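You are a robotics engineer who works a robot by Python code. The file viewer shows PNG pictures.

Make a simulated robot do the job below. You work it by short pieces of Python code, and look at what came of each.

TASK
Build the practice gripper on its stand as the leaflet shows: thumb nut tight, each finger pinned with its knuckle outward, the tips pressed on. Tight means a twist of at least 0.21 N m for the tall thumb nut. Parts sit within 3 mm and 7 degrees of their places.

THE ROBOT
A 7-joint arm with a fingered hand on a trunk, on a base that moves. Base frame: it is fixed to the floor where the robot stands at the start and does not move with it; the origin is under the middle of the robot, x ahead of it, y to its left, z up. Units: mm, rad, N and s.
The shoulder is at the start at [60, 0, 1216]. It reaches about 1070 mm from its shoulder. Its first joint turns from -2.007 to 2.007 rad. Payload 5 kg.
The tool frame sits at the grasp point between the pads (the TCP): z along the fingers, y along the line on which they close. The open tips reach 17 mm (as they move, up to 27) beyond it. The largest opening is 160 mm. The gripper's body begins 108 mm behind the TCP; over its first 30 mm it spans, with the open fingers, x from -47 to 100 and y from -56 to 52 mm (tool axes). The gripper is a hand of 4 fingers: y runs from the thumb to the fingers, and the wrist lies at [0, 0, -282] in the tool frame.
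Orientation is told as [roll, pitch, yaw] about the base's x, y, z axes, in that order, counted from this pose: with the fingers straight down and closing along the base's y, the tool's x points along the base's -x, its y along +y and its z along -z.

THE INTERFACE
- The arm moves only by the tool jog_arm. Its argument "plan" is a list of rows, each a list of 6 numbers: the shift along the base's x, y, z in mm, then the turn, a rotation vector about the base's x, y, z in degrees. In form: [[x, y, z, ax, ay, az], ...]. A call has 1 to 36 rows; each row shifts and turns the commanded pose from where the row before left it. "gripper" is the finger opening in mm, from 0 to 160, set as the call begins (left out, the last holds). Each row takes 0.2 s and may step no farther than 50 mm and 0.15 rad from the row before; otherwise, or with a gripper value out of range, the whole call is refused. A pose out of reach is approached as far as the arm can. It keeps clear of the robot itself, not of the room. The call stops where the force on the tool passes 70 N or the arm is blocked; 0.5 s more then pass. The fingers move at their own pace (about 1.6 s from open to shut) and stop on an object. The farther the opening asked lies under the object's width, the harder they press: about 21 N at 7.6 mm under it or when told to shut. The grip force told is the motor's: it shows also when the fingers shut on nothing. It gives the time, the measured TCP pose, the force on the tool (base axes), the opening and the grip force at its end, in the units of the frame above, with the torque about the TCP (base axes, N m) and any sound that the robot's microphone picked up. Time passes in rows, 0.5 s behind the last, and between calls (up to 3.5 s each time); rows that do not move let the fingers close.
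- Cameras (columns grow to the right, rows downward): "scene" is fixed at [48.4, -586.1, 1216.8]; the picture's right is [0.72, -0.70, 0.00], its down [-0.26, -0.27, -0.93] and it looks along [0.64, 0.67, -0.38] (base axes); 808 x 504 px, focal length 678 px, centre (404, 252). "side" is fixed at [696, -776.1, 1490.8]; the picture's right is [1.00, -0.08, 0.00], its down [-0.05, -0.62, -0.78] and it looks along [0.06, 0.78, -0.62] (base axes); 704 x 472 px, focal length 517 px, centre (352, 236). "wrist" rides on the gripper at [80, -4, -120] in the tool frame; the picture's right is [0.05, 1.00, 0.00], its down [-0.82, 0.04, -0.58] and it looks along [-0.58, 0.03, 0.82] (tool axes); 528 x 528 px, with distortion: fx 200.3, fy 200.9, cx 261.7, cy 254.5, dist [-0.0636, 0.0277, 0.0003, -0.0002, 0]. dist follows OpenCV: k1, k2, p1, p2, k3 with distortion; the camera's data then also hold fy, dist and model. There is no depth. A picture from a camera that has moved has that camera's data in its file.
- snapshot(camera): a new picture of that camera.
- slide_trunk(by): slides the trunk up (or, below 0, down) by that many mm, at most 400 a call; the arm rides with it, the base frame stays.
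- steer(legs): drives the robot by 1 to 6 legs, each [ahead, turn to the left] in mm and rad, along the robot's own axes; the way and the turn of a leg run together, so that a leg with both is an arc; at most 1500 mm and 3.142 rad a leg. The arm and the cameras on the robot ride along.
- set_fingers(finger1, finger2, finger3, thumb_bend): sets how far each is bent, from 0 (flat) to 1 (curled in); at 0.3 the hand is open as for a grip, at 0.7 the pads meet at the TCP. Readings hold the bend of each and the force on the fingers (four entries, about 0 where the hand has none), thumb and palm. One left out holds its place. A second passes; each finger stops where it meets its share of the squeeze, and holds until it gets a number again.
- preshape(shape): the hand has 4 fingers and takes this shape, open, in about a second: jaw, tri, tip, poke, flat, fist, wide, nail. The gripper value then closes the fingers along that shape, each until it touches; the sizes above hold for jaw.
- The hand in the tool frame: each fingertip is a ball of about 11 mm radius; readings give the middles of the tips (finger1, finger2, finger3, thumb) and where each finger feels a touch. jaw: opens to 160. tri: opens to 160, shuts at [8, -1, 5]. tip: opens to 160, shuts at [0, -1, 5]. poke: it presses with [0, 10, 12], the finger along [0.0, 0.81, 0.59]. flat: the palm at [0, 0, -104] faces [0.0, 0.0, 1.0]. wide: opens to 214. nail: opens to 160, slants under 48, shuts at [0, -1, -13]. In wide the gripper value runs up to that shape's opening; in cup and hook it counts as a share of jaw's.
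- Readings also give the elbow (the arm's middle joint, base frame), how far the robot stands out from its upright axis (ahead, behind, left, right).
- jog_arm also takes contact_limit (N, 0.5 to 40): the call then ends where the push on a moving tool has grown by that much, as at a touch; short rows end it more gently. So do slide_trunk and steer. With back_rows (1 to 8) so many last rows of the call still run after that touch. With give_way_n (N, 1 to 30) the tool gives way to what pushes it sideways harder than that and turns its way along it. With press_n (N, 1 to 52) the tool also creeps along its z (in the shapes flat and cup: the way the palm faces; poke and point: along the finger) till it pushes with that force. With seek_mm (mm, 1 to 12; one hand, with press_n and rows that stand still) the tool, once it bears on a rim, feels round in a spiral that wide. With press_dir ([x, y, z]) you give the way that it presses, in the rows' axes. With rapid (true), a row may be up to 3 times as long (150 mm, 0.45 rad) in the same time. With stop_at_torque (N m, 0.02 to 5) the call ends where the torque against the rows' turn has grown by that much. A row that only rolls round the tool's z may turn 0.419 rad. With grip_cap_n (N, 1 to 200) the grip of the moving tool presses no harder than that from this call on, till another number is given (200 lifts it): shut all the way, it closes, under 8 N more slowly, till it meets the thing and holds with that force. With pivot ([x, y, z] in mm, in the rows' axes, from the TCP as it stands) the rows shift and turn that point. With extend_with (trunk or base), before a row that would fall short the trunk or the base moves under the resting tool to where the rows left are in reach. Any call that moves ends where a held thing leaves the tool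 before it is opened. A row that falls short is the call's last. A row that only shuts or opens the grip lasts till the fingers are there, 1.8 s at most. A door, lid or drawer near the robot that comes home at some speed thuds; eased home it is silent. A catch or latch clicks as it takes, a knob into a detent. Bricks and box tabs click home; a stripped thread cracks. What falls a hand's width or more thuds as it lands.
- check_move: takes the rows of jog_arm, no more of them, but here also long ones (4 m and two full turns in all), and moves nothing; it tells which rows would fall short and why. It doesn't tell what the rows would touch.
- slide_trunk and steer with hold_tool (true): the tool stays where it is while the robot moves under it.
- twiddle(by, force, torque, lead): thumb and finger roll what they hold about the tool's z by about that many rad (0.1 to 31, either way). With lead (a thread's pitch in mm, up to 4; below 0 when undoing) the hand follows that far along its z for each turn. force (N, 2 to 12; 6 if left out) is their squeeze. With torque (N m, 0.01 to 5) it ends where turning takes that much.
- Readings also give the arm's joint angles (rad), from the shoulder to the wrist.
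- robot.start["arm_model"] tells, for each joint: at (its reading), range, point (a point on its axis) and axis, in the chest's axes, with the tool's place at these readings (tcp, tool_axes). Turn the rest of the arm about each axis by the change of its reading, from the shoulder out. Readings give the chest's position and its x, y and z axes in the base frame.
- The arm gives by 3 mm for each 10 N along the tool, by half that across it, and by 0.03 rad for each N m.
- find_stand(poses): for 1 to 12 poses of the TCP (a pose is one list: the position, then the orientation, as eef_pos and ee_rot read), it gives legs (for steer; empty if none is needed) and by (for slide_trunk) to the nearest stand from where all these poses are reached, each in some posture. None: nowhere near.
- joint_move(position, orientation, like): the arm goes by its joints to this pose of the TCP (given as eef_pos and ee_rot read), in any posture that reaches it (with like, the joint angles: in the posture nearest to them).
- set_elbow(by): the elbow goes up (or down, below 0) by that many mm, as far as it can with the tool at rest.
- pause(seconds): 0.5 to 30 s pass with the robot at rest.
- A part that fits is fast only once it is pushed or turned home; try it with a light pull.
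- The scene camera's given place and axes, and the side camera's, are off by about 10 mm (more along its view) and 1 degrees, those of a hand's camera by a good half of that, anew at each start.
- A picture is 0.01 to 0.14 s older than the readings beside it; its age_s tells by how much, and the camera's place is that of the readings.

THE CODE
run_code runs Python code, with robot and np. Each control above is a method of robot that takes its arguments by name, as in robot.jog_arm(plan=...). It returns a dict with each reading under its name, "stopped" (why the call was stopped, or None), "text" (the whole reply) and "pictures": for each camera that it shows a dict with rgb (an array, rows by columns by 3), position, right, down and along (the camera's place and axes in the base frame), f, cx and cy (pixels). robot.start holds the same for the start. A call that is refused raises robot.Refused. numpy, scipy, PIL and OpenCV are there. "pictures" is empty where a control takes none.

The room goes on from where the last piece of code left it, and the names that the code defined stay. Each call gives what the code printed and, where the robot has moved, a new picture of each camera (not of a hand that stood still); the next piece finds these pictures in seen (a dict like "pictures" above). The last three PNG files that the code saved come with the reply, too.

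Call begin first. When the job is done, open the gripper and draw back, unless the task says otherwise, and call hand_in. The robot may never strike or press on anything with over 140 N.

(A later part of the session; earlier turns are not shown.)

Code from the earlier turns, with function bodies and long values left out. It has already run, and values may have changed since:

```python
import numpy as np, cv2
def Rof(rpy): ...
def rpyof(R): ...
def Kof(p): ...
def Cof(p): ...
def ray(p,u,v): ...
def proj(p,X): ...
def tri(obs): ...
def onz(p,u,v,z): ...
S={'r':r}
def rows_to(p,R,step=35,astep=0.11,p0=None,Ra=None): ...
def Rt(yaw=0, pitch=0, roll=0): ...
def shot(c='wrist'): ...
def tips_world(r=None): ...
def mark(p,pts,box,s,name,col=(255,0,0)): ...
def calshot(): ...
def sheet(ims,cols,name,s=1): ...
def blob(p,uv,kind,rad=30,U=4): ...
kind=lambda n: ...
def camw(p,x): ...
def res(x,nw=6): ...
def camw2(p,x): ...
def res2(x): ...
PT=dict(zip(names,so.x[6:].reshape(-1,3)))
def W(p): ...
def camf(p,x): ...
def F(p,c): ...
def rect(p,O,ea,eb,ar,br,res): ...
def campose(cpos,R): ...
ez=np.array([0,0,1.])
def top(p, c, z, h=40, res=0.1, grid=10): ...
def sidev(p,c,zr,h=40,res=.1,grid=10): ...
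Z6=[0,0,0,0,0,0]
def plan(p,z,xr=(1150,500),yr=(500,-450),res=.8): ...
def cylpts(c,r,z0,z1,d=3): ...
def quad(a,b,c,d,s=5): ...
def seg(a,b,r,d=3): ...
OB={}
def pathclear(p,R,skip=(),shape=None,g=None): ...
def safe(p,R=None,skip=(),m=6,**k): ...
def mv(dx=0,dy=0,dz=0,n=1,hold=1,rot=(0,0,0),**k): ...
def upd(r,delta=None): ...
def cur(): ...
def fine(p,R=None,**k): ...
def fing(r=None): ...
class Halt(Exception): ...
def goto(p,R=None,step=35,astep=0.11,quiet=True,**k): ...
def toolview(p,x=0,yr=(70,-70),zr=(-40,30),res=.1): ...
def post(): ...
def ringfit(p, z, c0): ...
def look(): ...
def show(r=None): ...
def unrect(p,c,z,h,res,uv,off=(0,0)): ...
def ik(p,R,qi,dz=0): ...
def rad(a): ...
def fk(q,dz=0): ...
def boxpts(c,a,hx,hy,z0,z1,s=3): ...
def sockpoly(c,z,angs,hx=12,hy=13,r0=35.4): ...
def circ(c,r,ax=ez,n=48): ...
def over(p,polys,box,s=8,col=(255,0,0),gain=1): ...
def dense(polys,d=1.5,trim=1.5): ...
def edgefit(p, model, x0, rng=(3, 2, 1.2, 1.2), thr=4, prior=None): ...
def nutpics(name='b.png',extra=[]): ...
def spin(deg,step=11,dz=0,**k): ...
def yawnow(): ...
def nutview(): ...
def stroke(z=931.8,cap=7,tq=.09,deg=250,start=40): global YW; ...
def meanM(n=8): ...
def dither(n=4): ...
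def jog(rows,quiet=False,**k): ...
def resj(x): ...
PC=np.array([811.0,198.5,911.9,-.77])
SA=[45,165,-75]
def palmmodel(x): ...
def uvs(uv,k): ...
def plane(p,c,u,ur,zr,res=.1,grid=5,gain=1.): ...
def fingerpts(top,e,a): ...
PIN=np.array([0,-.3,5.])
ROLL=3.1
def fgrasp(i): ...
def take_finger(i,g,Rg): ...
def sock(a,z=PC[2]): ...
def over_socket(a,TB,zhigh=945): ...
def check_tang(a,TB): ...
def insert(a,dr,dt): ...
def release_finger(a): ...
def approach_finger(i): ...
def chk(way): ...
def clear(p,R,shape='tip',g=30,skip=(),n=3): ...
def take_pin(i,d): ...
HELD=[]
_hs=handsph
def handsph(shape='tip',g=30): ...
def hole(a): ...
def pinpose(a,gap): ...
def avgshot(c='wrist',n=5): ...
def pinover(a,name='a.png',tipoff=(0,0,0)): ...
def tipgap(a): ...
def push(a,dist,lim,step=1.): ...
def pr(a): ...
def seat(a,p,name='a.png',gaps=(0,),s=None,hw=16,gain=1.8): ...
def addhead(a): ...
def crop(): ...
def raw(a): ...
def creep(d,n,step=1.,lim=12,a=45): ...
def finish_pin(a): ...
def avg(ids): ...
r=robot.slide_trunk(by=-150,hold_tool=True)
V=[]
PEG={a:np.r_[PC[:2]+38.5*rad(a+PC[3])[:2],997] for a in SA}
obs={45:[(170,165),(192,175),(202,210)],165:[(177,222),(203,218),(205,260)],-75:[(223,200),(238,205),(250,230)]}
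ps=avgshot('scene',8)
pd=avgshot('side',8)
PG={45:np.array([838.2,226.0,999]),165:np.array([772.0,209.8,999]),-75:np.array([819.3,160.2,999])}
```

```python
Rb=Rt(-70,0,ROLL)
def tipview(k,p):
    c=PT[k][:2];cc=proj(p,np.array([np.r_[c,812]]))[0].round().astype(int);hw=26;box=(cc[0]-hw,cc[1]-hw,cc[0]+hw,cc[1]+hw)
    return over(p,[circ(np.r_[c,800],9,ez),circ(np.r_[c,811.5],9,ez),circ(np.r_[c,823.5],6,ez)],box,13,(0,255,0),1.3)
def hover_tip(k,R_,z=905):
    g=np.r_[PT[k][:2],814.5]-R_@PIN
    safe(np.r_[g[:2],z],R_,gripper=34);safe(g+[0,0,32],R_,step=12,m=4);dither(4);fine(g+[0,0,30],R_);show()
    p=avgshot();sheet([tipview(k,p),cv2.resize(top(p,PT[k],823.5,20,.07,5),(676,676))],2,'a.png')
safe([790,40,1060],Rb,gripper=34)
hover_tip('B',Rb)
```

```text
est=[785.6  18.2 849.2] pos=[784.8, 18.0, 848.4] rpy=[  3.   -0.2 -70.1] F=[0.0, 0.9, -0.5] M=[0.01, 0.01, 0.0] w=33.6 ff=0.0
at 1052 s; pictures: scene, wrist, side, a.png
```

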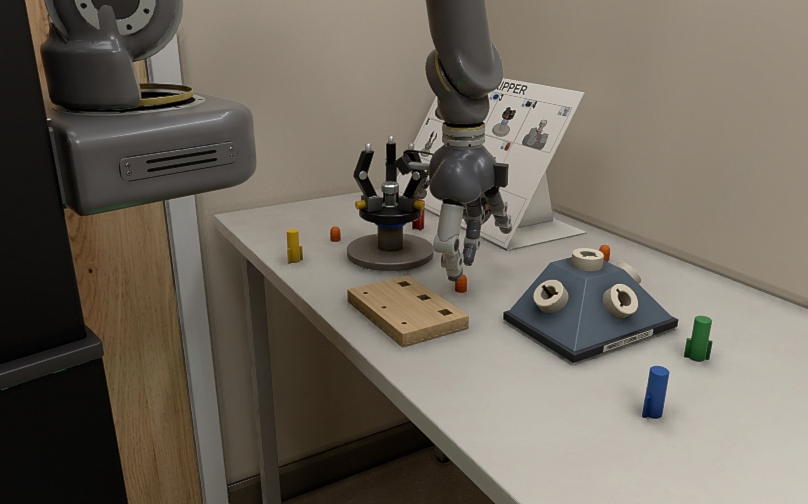

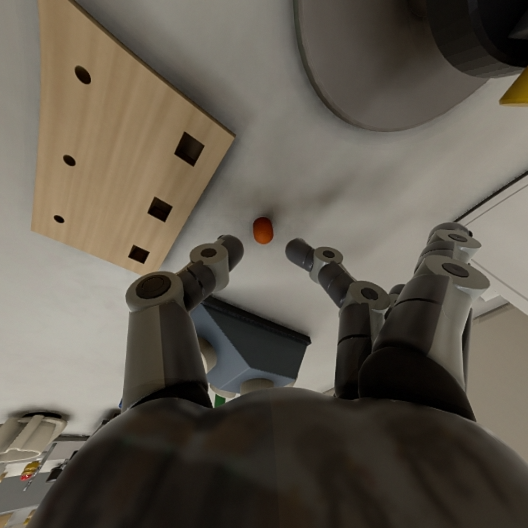

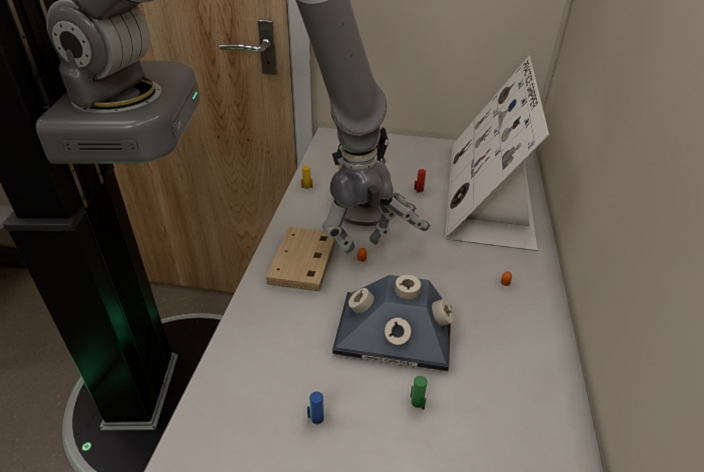

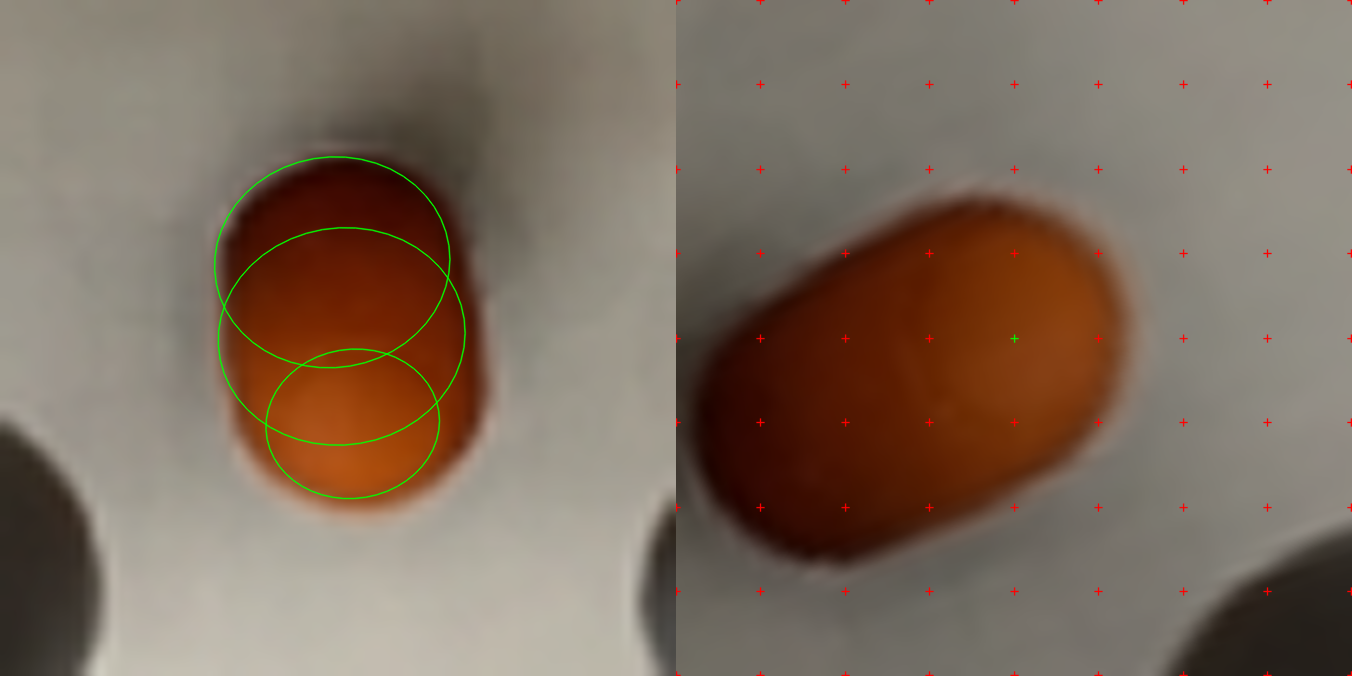

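```python
def take_tip(k,R_,dy=0.,dx=0.,zp=815.0):
    g=np.r_[PT[k][:2],zp]-R_@PIN+(dy*R_[:,1]+dx*R_[:,0])*[1,1,0]
    fine(g+[0,0,12],R_)
    try: goto(g,R_,step=1.5,contact_limit=3)
    except Halt as e: print('touch',e);mv(dz=1.5,quiet=True)
    show();fing()
    ims=[crop()]
    jog([Z6]*8,gripper=0,grip_cap_n=12);fing();ims.append(crop())
    t,Rr=cur();print('pinch z',(t+Rr@PIN).round(1))
    r=mv(dz=20,n=10,contact_limit=7);fing();ims.append(crop())
    if r['stopped']: raise Halt(r['stopped'])
    del OB['tip'+k];sheet(ims,3,'a.png',6)
    mv(dz=20,n=4,quiet=True)
    t,Rr=cur();c=t+Rr@PIN;print(c)
    HELD[:]=[np.array([[0,0,10,10.]])]
    sheet([sidev(avgshot(k_),c,(c[2]-25,c[2]+20),20,.07,5) for k_ in['scene','side']],2,'b.png')
take_tip('B',Rb,dy=.9)
```

```text
touch stopped in row 8: the force on the tool changed by as much as was asked; the commanded pose now lies on the row's line, as far along as the tool got
est=[786.6  19.  821.8] pos=[786.3, 20.0, 821.6] rpy=[  3.   -0.2 -70.1] F=[-0.5, -0.6, -1.1] M=[0.01, -0.02, -0.01] w=32.8 ff=0.0
   tips [[30.7, 124.6, -15.7], [-0.2, 26.6, 6.2], [-30.5, 124.1, -12.7], [-0.2, -30.1, 5.0]] ff [0.0, 0.0, 0.0, 0.0, 0.0, 0.0] touch None
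est=[786.6  19.  821.8] pos=[786.3, 20.0, 821.5] rpy=[  3.   -0.2 -70.1] F=[-0.03, -0.09, 0.03] M=[0.01, 0.01, 0.01] w=12.1 ff=12.3
   tips [[30.5, 95.3, 3.5], [-0.7, 18.7, 5.9], [-30.1, 95.9, 4.2], [0.1, -17.9, 4.2]] ff [0.0, 11.3, 0.0, 0.0, 11.2, 0.1] touch [None, [-0.4, 9.7, 6.0], None, [-0.4, -8.4, 6.9]]
pinch z [786.6  19.  816.8]
est=[786.6  18.5 841.6] pos=[786.5, 17.3, 841.2] rpy=[  3.   -0.2 -70.1] F=[0.4, -0.9, 0.0] M=[0.01, 0.03, 0.01] w=12.1 ff=11.9
   tips [[30.0, 95.7, 3.4], [-0.7, 18.7, 5.9], [-30.1, 95.9, 4.2], [0.1, -17.9, 4.2]] ff [0.0, 11.3, 0.1, 0.0, 11.1, 0.1] touch [None, [0.1, 9.6, 7.2], None, [0.1, -7.8, 7.6]]
[786.56  18.23 856.59]
at 1062 s; pictures: scene, wrist, side, a.png, b.png
```

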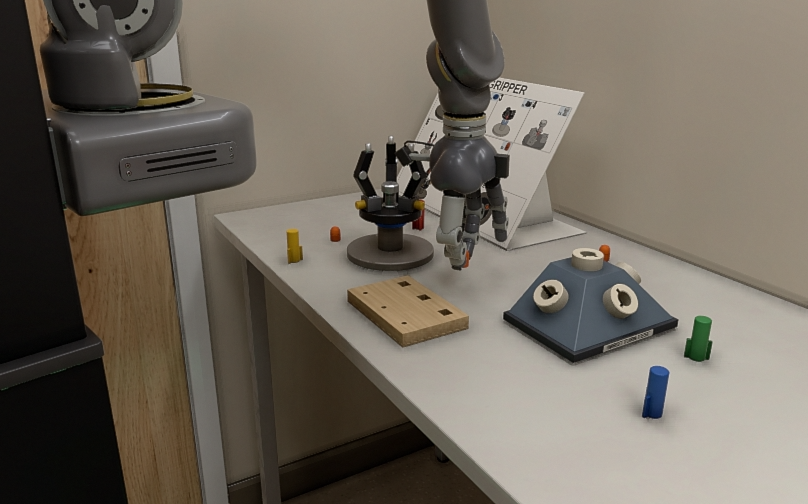

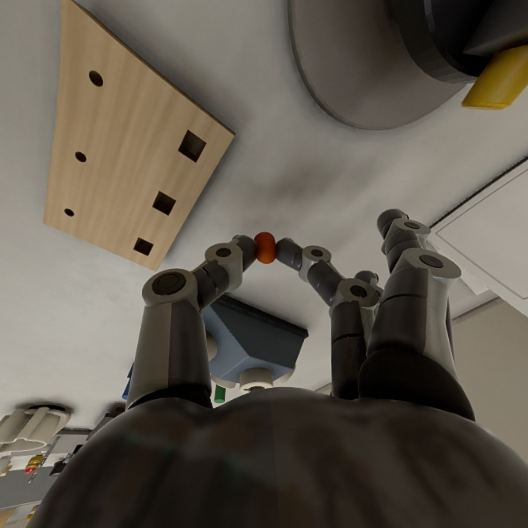

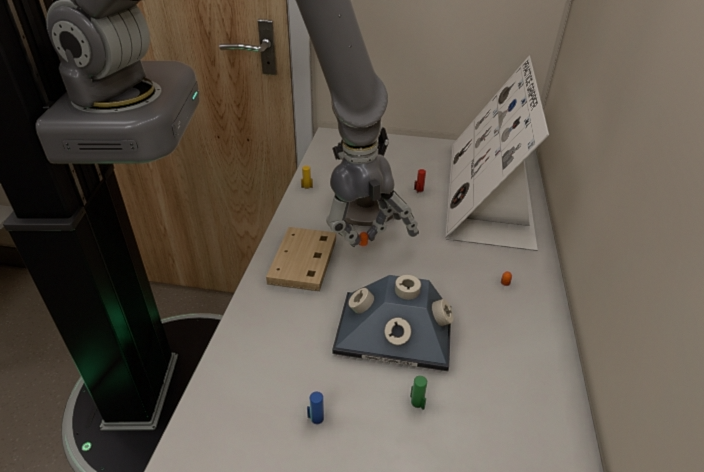

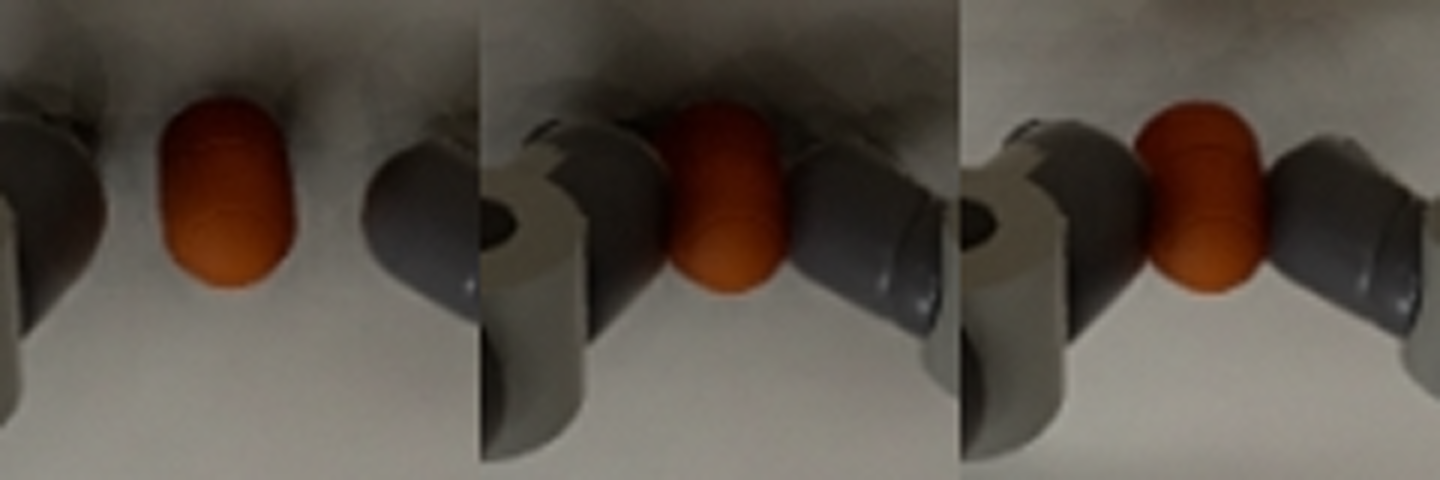

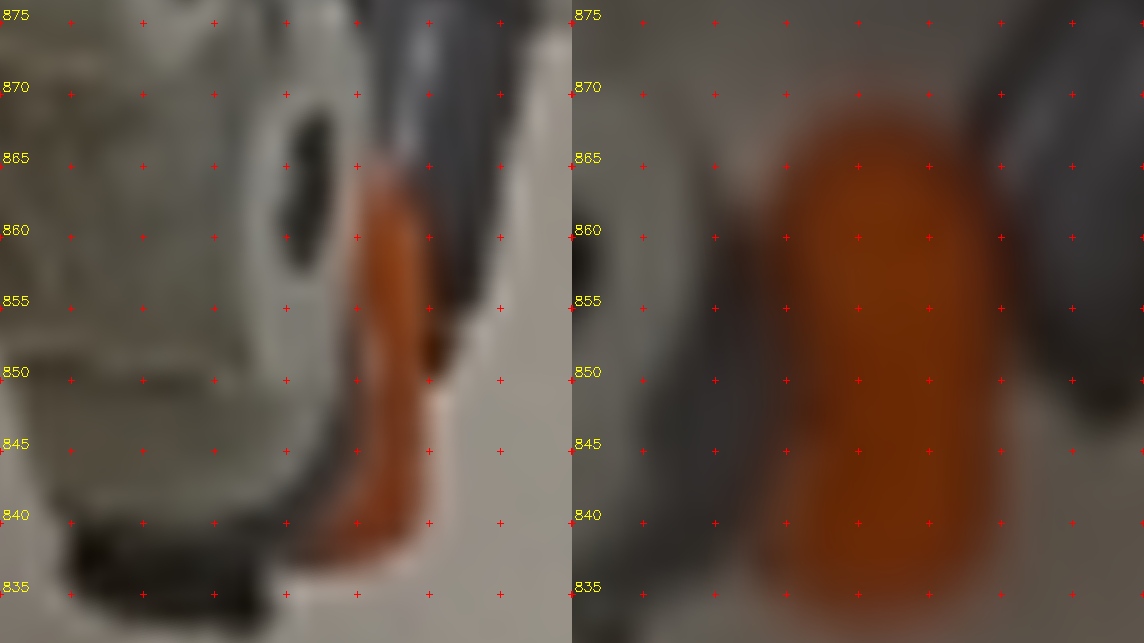

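```python
dn=Rb.T@np.array([0,0,-1.]);TB=PIN+16.8*dn
def tippose(a,R_,gap,off=(0,0,0)): return PG[a]+[0,0,gap]-R_@TB+np.array(off)
def tipover(a,name='a.png'):
    p=avgshot();t,Rr=cur();b=t+Rr@TB;d=Rr@dn
    box=(245,205,290,270);s=14
    im0=over(p,[],box,s,gain=1.7)
    im=over(p,[circ(PG[a],4,ez),circ(PG[a]-[0,0,1],5,ez),circ(PG[a]-[0,0,12],5,ez)],box,s,(0,255,0),gain=1.7)
    for q in [circ(b,9,d),circ(b-17*d,9,d),circ(b-24*d,5.5,d)]:
        uv=(proj(p,q)+.5-box[:2])*s-.5;cv2.polylines(im,[np.round(uv*16).astype(np.int32)],False,(0,200,255),1,cv2.LINE_AA,4)
    sheet([im0,im],2,name);print('tip bottom - peg top',(b-PG[a]).round(2))
    sheet([sidev(avgshot(k_),PG[a],(980,1040),20,.08,5) for k_ in['scene','side']],2,'b.png')
safe([790,30,1055],Rb,step=14)
safe(tippose(45,Rb,35),Rb,step=14)
safe(tippose(45,Rb,14),Rb,step=6,m=1);dither(4);fine(tippose(45,Rb,12),Rb);show();fing()
tipover(45)
```

```text
est=[ 838.1  226.  1032.4] pos=[837.8, 226.1, 1031.5] rpy=[  3.    0.3 -70.2] F=[0.7, 0.2, -0.1] M=[-0.04, 0.04, -0.01] w=12.0 ff=11.6
   tips [[30.0, 95.7, 3.4], [0.3, 17.2, 6.1], [-29.0, 94.9, 5.0], [0.1, -17.9, 4.2]] ff [0.0, 11.6, 0.0, 0.1, 11.5, 0.0] touch [None, [0.9, 9.5, 6.7], None, [-0.2, -9.0, 7.3]]
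tip bottom - peg top [-0.19  0.14 11.63]
at 1073 s; pictures: scene, wrist, side, a.png, b.png
```

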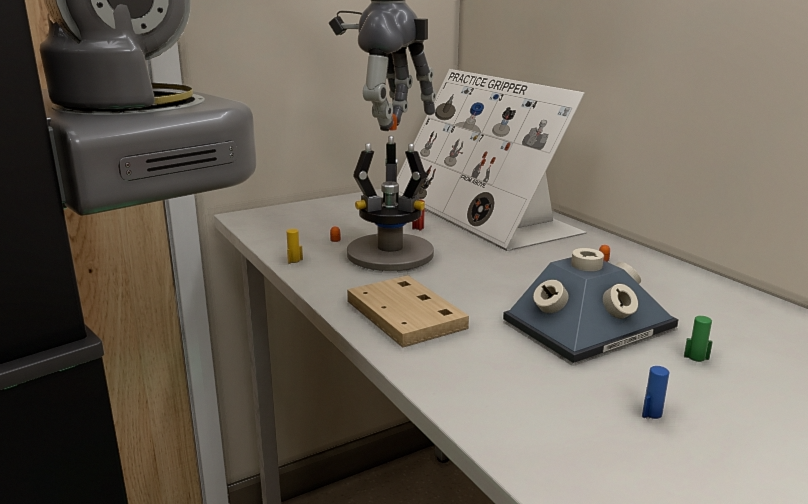

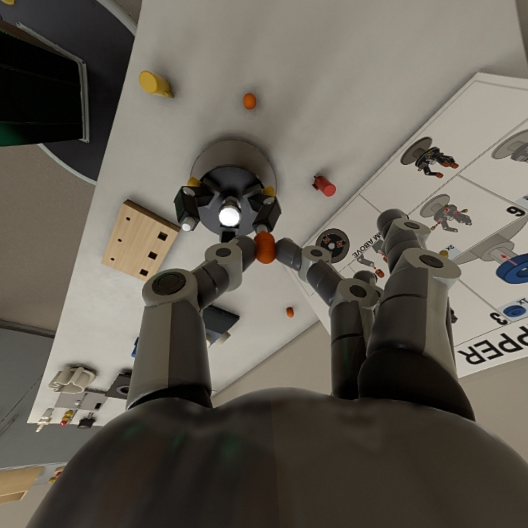

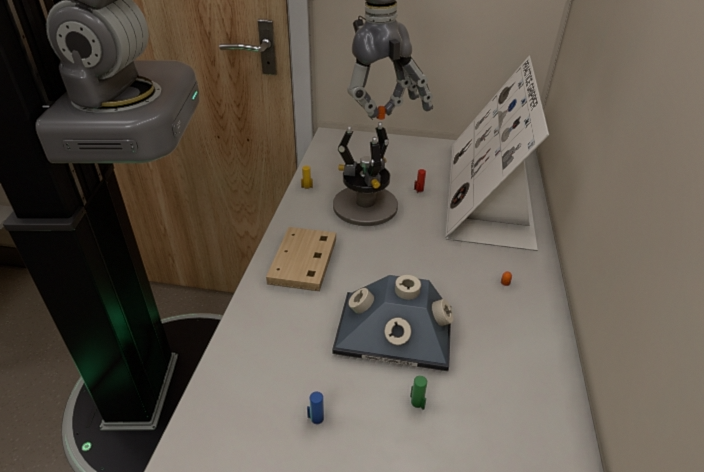

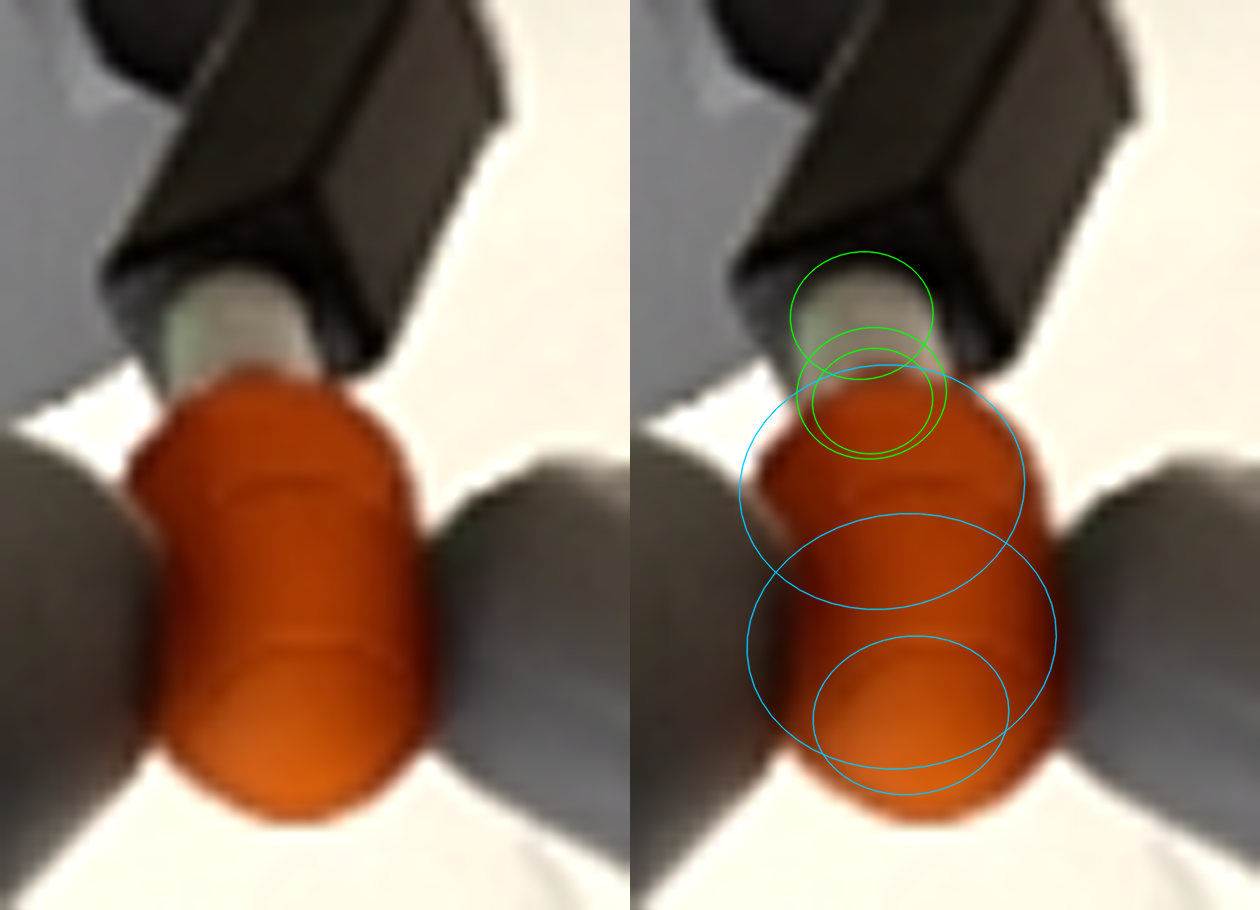

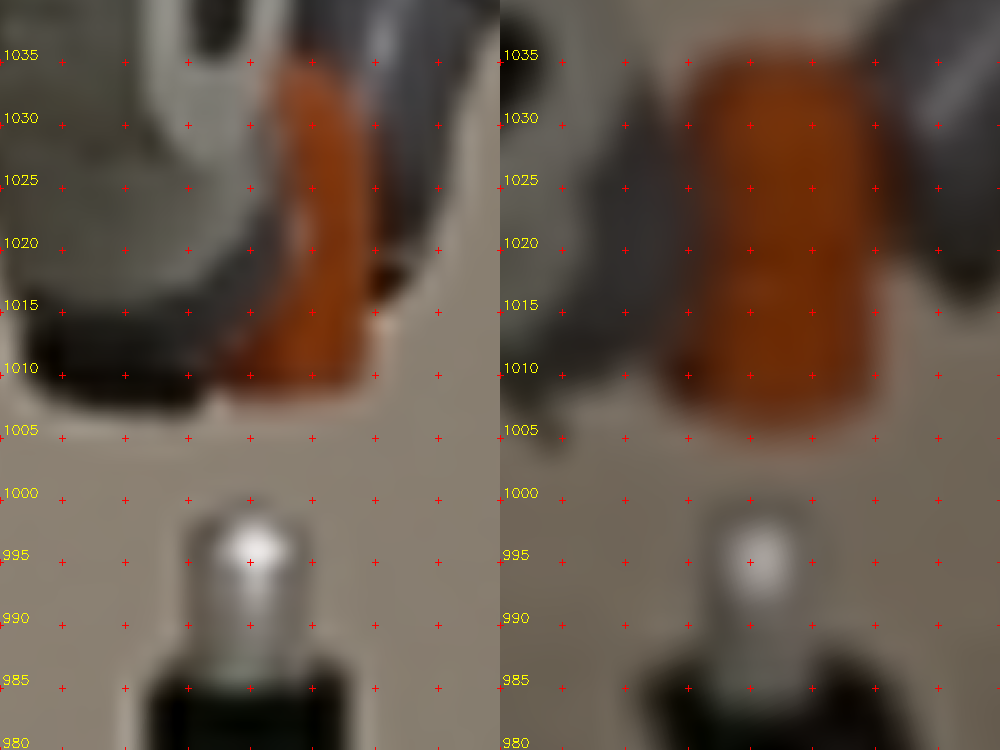

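```python
off=-.9*Rb[:,1]*[1,1,0]
def tgap(a):
    t,Rr=cur();return (t+Rr@TB-PG[a]).round(2),(np.array(S['r']['eef_pos'])+Rr@TB-PG[a]).round(2)
fine(tippose(45,Rb,4,off),Rb);dither(2);fine(tippose(45,Rb,3,off),Rb);print(tgap(45))
r=mv(dz=-12,n=20,hold=0,contact_limit=3);fing();print(tgap(45))
sheet([sidev(avgshot(k_),PG[45],(975,1030),20,.08,5) for k_ in['scene','side']],2,'b.png')
```

```text
(array([-0.82, -0.16,  2.97]), array([-0.52,  0.41,  2.89]))
STOP: stopped in row 14: the force on the tool changed by as much as was asked; t | est=[ 836.9  225.8 1016.5] pos=[835.3, 225.5, 1016.5] rpy=[  2.8  -0.1 -70.1] F=[-0.1, 0.4, 1.2] M=[0.0, -0.03, 0.01] w=12.0 ff=12.3
   tips [[30.0, 95.7, 3.4], [0.3, 17.2, 6.1], [-29.0, 94.9, 5.0], [0.1, -17.9, 4.2]] ff [0.0, 11.7, 0.0, 0.0, 11.6, 0.0] touch [None, [-0.1, 10.7, 7.0], None, [-0.2, -8.9, 7.1]]
(array([-1.43, -0.28, -4.31]), array([-3.02, -0.59, -4.31]))
at 1079 s; pictures: scene, wrist, side, b.png
```

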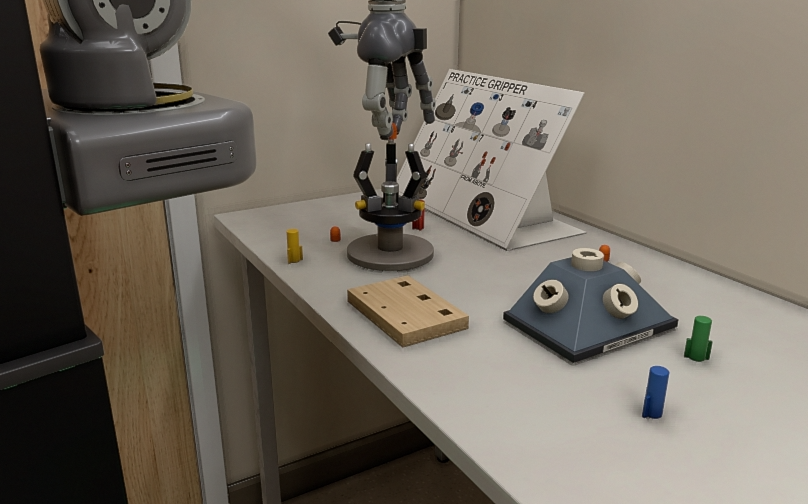

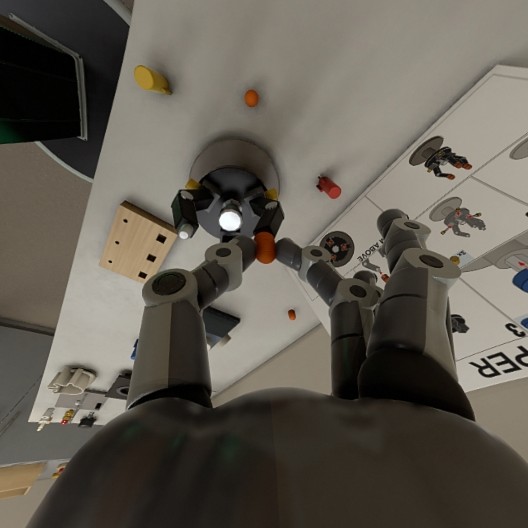

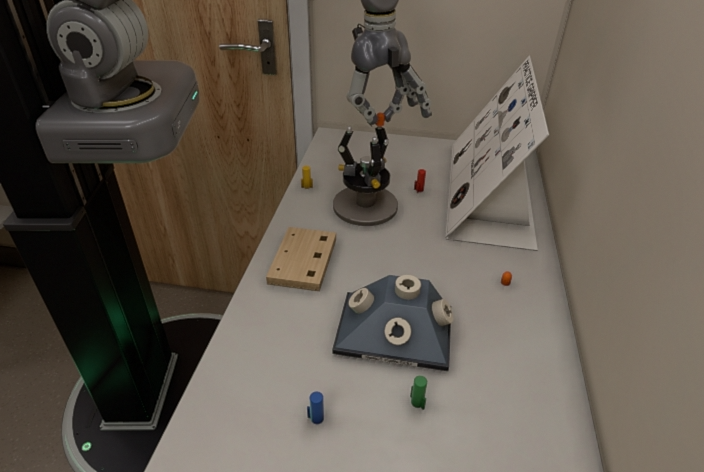

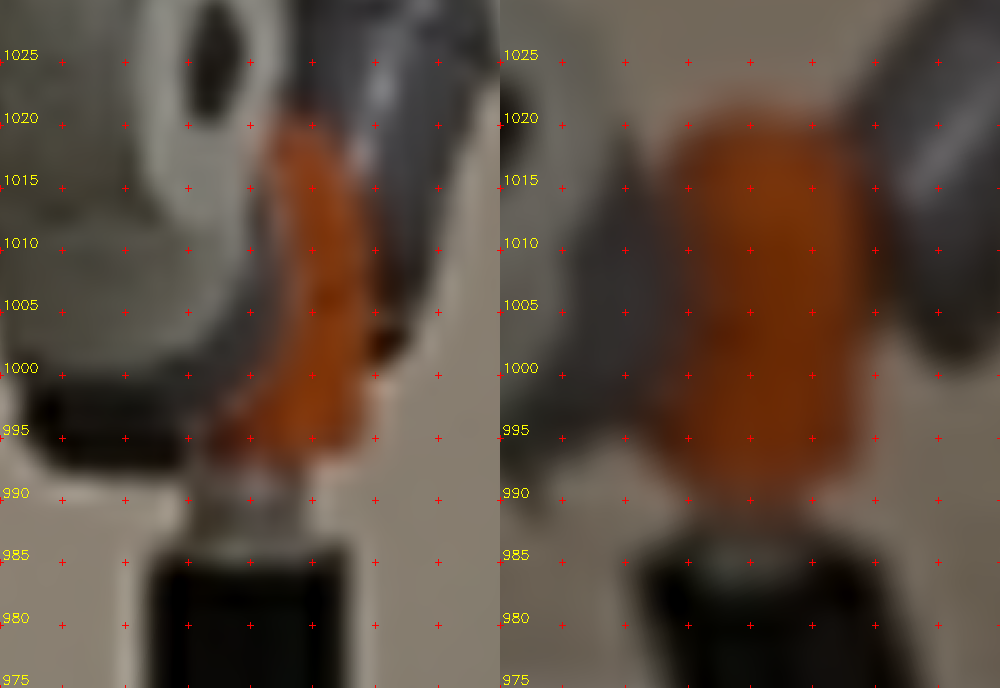

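```python
def pressdn(n,step,lim,ref):
    for i in range(n):
        r=mv(dz=-step,n=1,hold=2,quiet=True)
        Fo=np.array(r['mean force']);snd=[l for l in r['text'].split('\n') if 'sound' in l or 'click' in l]
        if Fo[2]>1: upd(r,'reset')
        print(i,(np.array(r['eef_pos'])-ref).round(1),'F',Fo.round(1),snd,r['width'],r['fingertips'][1],r['fingertips'][3],r['stopped'] or '')
        if Fo[2]>lim or r['stopped']: break
pressdn(12,.8,9,tippose(45,Rb,0))
sheet([sidev(avgshot(k_),PG[45],(975,1030),20,.08,5) for k_ in['scene','side']],2,'b.png')
```

```text
0 [-2.9 -0.5 -4.3] F [-0.4  0.5  0.8] [] 12.0 [0.3, 17.2, 6.1] [0.1, -17.9, 4.2] 
1 [-2.4 -0.6 -4.5] F [-0.2  0.2  2.7] [] 12.0 [0.3, 17.2, 6.1] [0.1, -17.9, 4.2] 
2 [-1.5 -0.  -5.4] F [-0.3 -0.5  2.5] [] 12.0 [0.3, 17.2, 6.1] [0.1, -17.9, 4.2] 
3 [-1.2 -0.4 -5.2] F [0.3 0.  3.9] [] 12.0 [0.3, 17.2, 6.1] [0.1, -17.9, 4.2] 
4 [-1.1 -0.4 -5.6] F [-0.2  0.   4.7] [] 12.0 [0.3, 17.2, 6.1] [0.1, -17.9, 4.2] 
5 [-0.6  0.3 -6.8] F [0.1 0.2 5.4] [] 12.0 [0.3, 17.2, 6.1] [0.1, -17.9, 4.2] 
6 [-0.4  0.3 -6.9] F [-0.2 -0.2  5. ] [] 12.0 [0.3, 17.2, 6.1] [0.1, -17.9, 4.2] 
7 [-0.9 -0.7 -7.2] F [-0.7 -0.2  6.5] [] 12.0 [0.3, 17.2, 6.1] [0.1, -17.9, 4.2] 
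8 [-0.9 -0.4 -8. ] F [-0.3  0.1  7. ] [] 12.1 [0.3, 17.2, 6.1] [0.1, -17.9, 4.2] 
9 [-0.9 -0.4 -8. ] F [-0.8 -0.1  7.3] [] 12.1 [0.3, 17.2, 6.1] [0.1, -17.9, 4.2] 
10 [-0.  -0.7 -7.2] F [-0.2 -0.5  8.4] [] 12.1 [0.3, 17.2, 6.1] [0.1, -17.9, 4.2] 
11 [ -1.9  -1.8 -10.6] F [-0.6 -0.   8.6] [] 13.2 [0.3, 17.2, 6.1] [-0.3, -19.5, 4.2]
at 1087 s; pictures: scene, wrist, side, b.png
```

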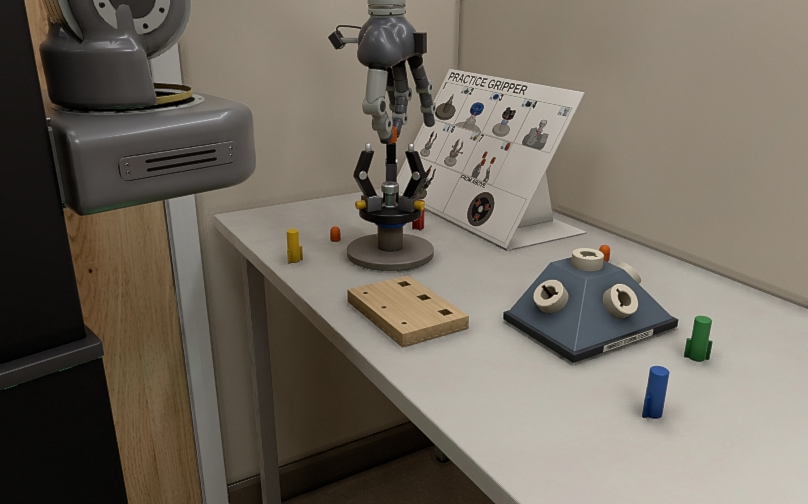

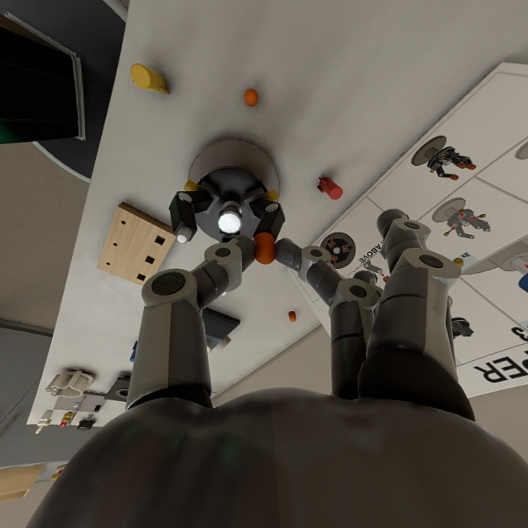

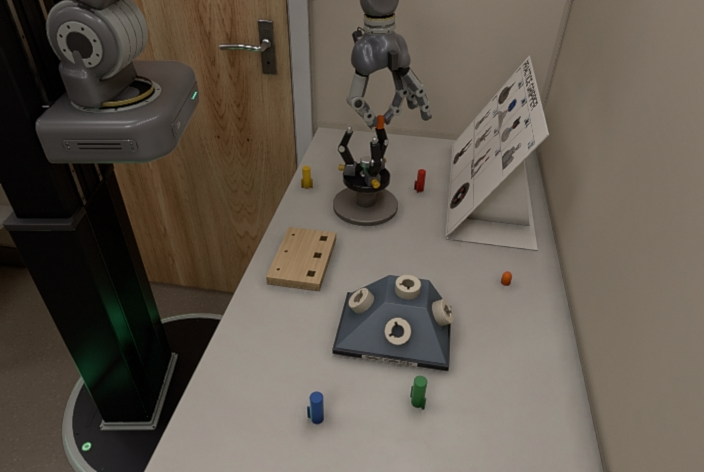

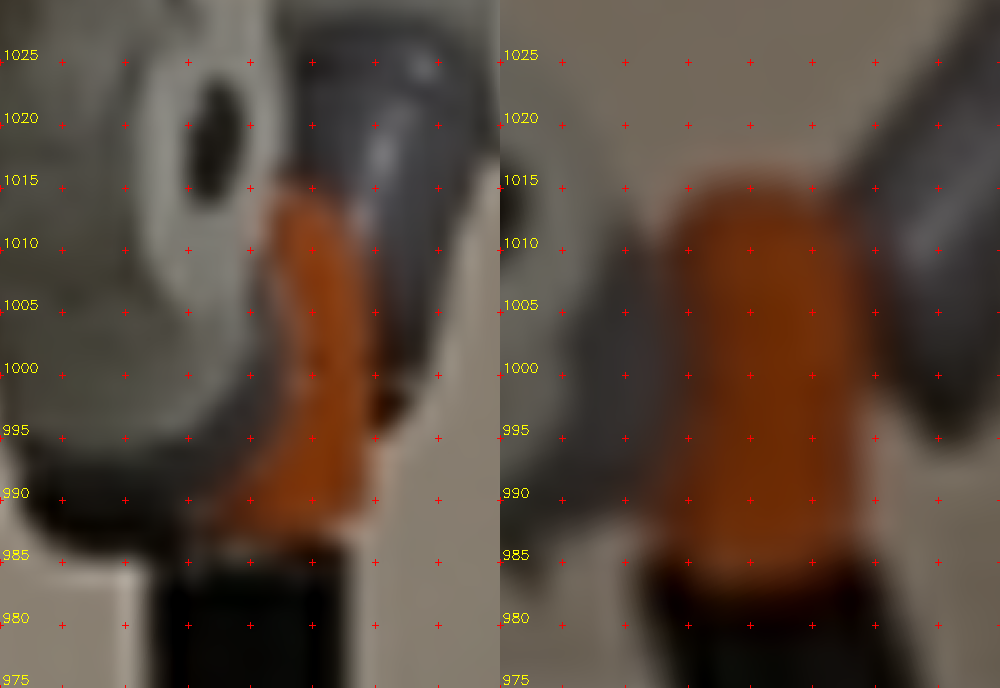

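```python
pressdn(8,.8,14,tippose(45,Rb,0))
sheet([sidev(avgshot(k_),PG[45],(975,1030),20,.08,5) for k_ in['scene','side']],2,'b.png');fing()
```

```text
0 [ -0.7  -1.  -10.9] F [0.  0.2 7. ] [] 13.4 [0.0, 16.2, 4.8] [-0.3, -19.5, 4.2] 
1 [ -0.7  -1.  -11. ] F [-0.3 -0.   6.7] [] 13.4 [0.0, 16.2, 4.8] [-0.3, -19.5, 4.2] 
   >> ['heard: snap']
2 [ -1.2  -0.4 -11.4] F [-0.6 -0.2  7.4] [] 13.4 [0.0, 16.2, 4.8] [-0.3, -19.5, 4.2] 
3 [ -1.2   0.4 -12.8] F [-0.5 -0.1  8.4] [] 13.7 [0.0, 16.2, 4.8] [-0.3, -19.5, 4.2] 
4 [ -0.9   0.2 -13.1] F [-0.5 -0.3  9.4] [] 13.6 [-0.7, 17.8, 6.2] [-0.3, -19.5, 4.2] 
5 [ -0.7   0.1 -13.3] F [-0.4 -0.2 12. ] [] 13.6 [-0.7, 17.8, 6.2] [-0.3, -19.5, 4.2] 
6 [ -0.7   0.1 -13.3] F [-0.7 -0.1 11.7] [] 13.6 [-0.7, 17.8, 6.2] [-0.3, -19.5, 4.2] 
7 [ -1.6   0.7 -13.4] F [-0.7 -0.7 14.1] [] 13.7 [-0.7, 17.8, 6.2] [-0.3, -19.5, 4.2] 
   tips [[30.0, 95.7, 3.4], [-0.7, 17.8, 6.2], [-29.0, 94.9, 5.0], [-0.3, -19.5, 4.2]] ff [0.1, 15.5, 0.1, 0.0, 16.1, 0.0] touch [None, [-0.5, 9.6, 6.9], None, [-0.3, -9.1, 6.0]]
at 1093 s; pictures: scene, wrist, side, b.png
```

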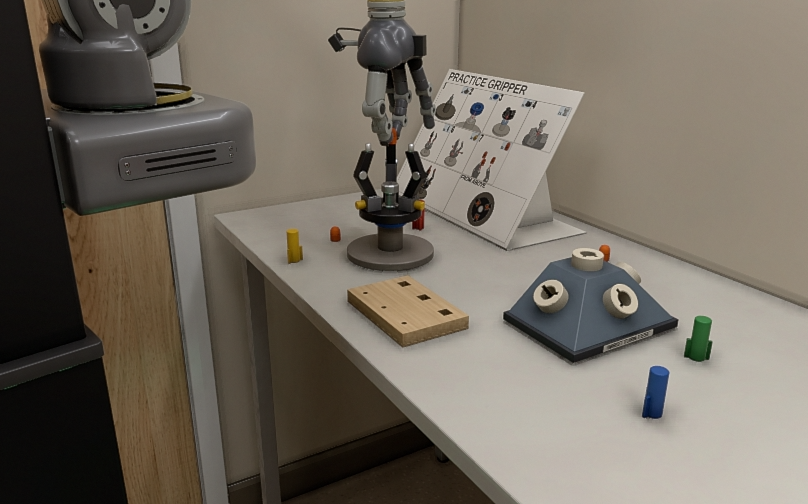

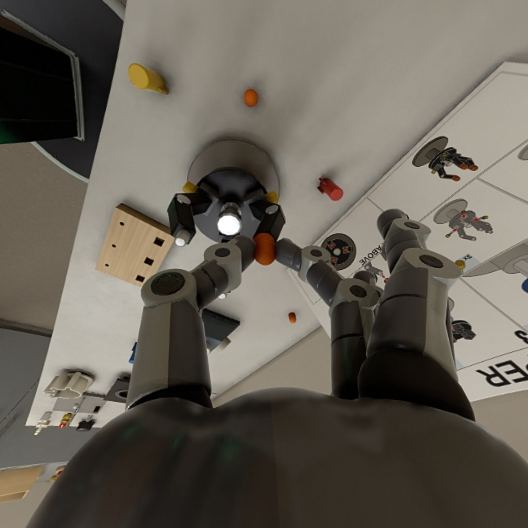

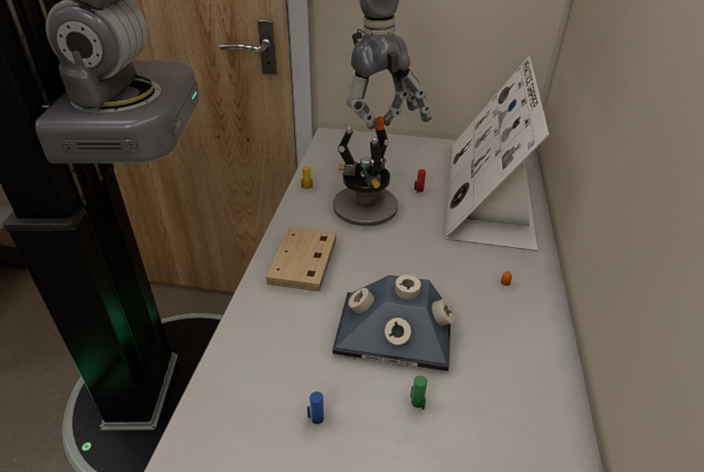

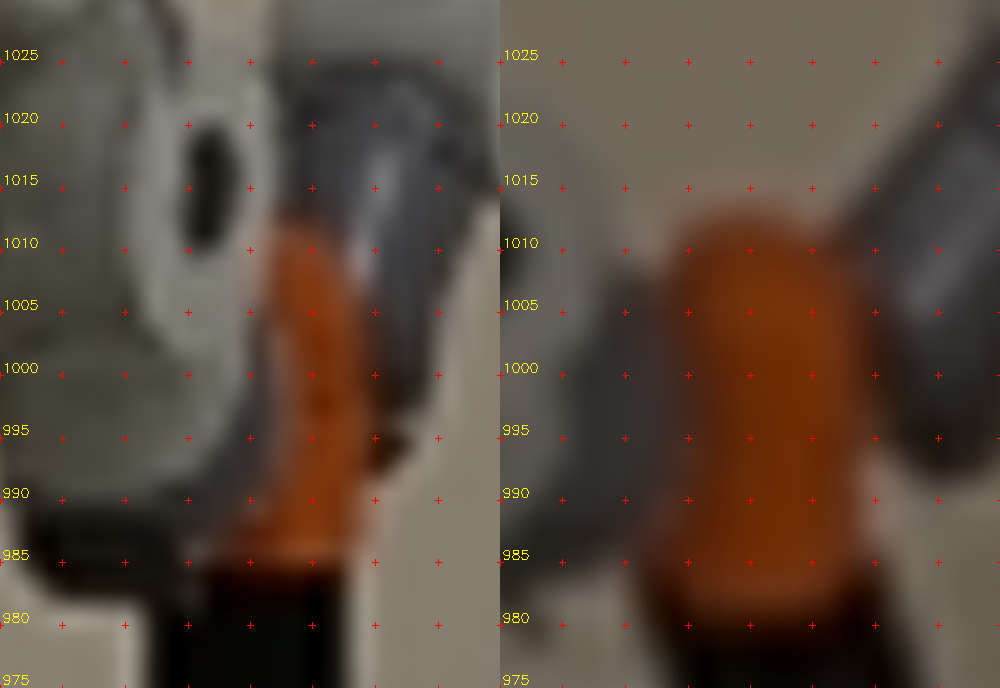

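```python
def release_tip(a):
    r=mv(dz=3.5,n=2,quiet=True);show()
    r=jog([Z6]*5,gripper=34,quiet=True);HELD[:]=[];upd(r,'reset');fing()
    mv(dz=50,n=8,contact_limit=5);upd(S['r'],'reset')
    OB[f'T{a}']=cylpts(PG[a],9,986,1012)
    sheet([sidev(avgshot(k_),PG[a],(965,1020),20,.08,5) for k_ in['scene','side']],2,'b.png')
release_tip(45)
Ra_=Rt(-75,0,ROLL)
gA=np.r_[PT['A'][:2],815]-Ra_@PIN
print(chk([(np.r_[gA[:2],1060],Ra_),(gA,Ra_)]))
safe(np.r_[gA[:2],1060],Ra_)
hover_tip('A',Ra_);post()
```

```text
est=[ 837.4  226.3 1009.7] pos=[838.1, 225.9, 1008.6] rpy=[  2.9  -0.2 -70.2] F=[-0.2, 0.7, 5.8] M=[-0.04, 0.0, 0.03] w=13.3 ff=12.1
   tips [[29.7, 124.9, -15.6], [0.2, 27.0, 5.9], [-30.1, 123.1, -14.8], [-0.9, -29.7, 3.7]] ff [0.0, 0.1, 0.1, 0.0, 0.0, 0.0] touch None
est=[ 837.1  224.6 1053.8] pos=[837.1, 224.6, 1053.8] rpy=[  2.9  -0.2 -70.1] F=[0.3, 0.7, -0.6] M=[0.02, 0.0, 0.02] w=33.5 ff=0.0
every row is in reach
fingertips at the last pose, as now bent (base frame): [[903.0, 386.0, 842.0], [818.0, 333.0, 816.0], [918.0, 328.0, 842.0], [763.0, 318.0, 814.0]]
est=[791.6 324.6 849.9] pos=[791.7, 325.1, 850.9] rpy=[  2.8   0.1 -74.6] F=[-0.2, 0.3, -0.1] M=[0.01, 0.0, -0.04] w=33.7 ff=0.1
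  q [-0.262, 0.763, 0.286, 2.032, -0.693, 0.436, 0.578] elbow [646.1, 185.2, 1476.6] chest z 1223.7
at 1106 s; pictures: scene, wrist, side, b.png, a.png
```

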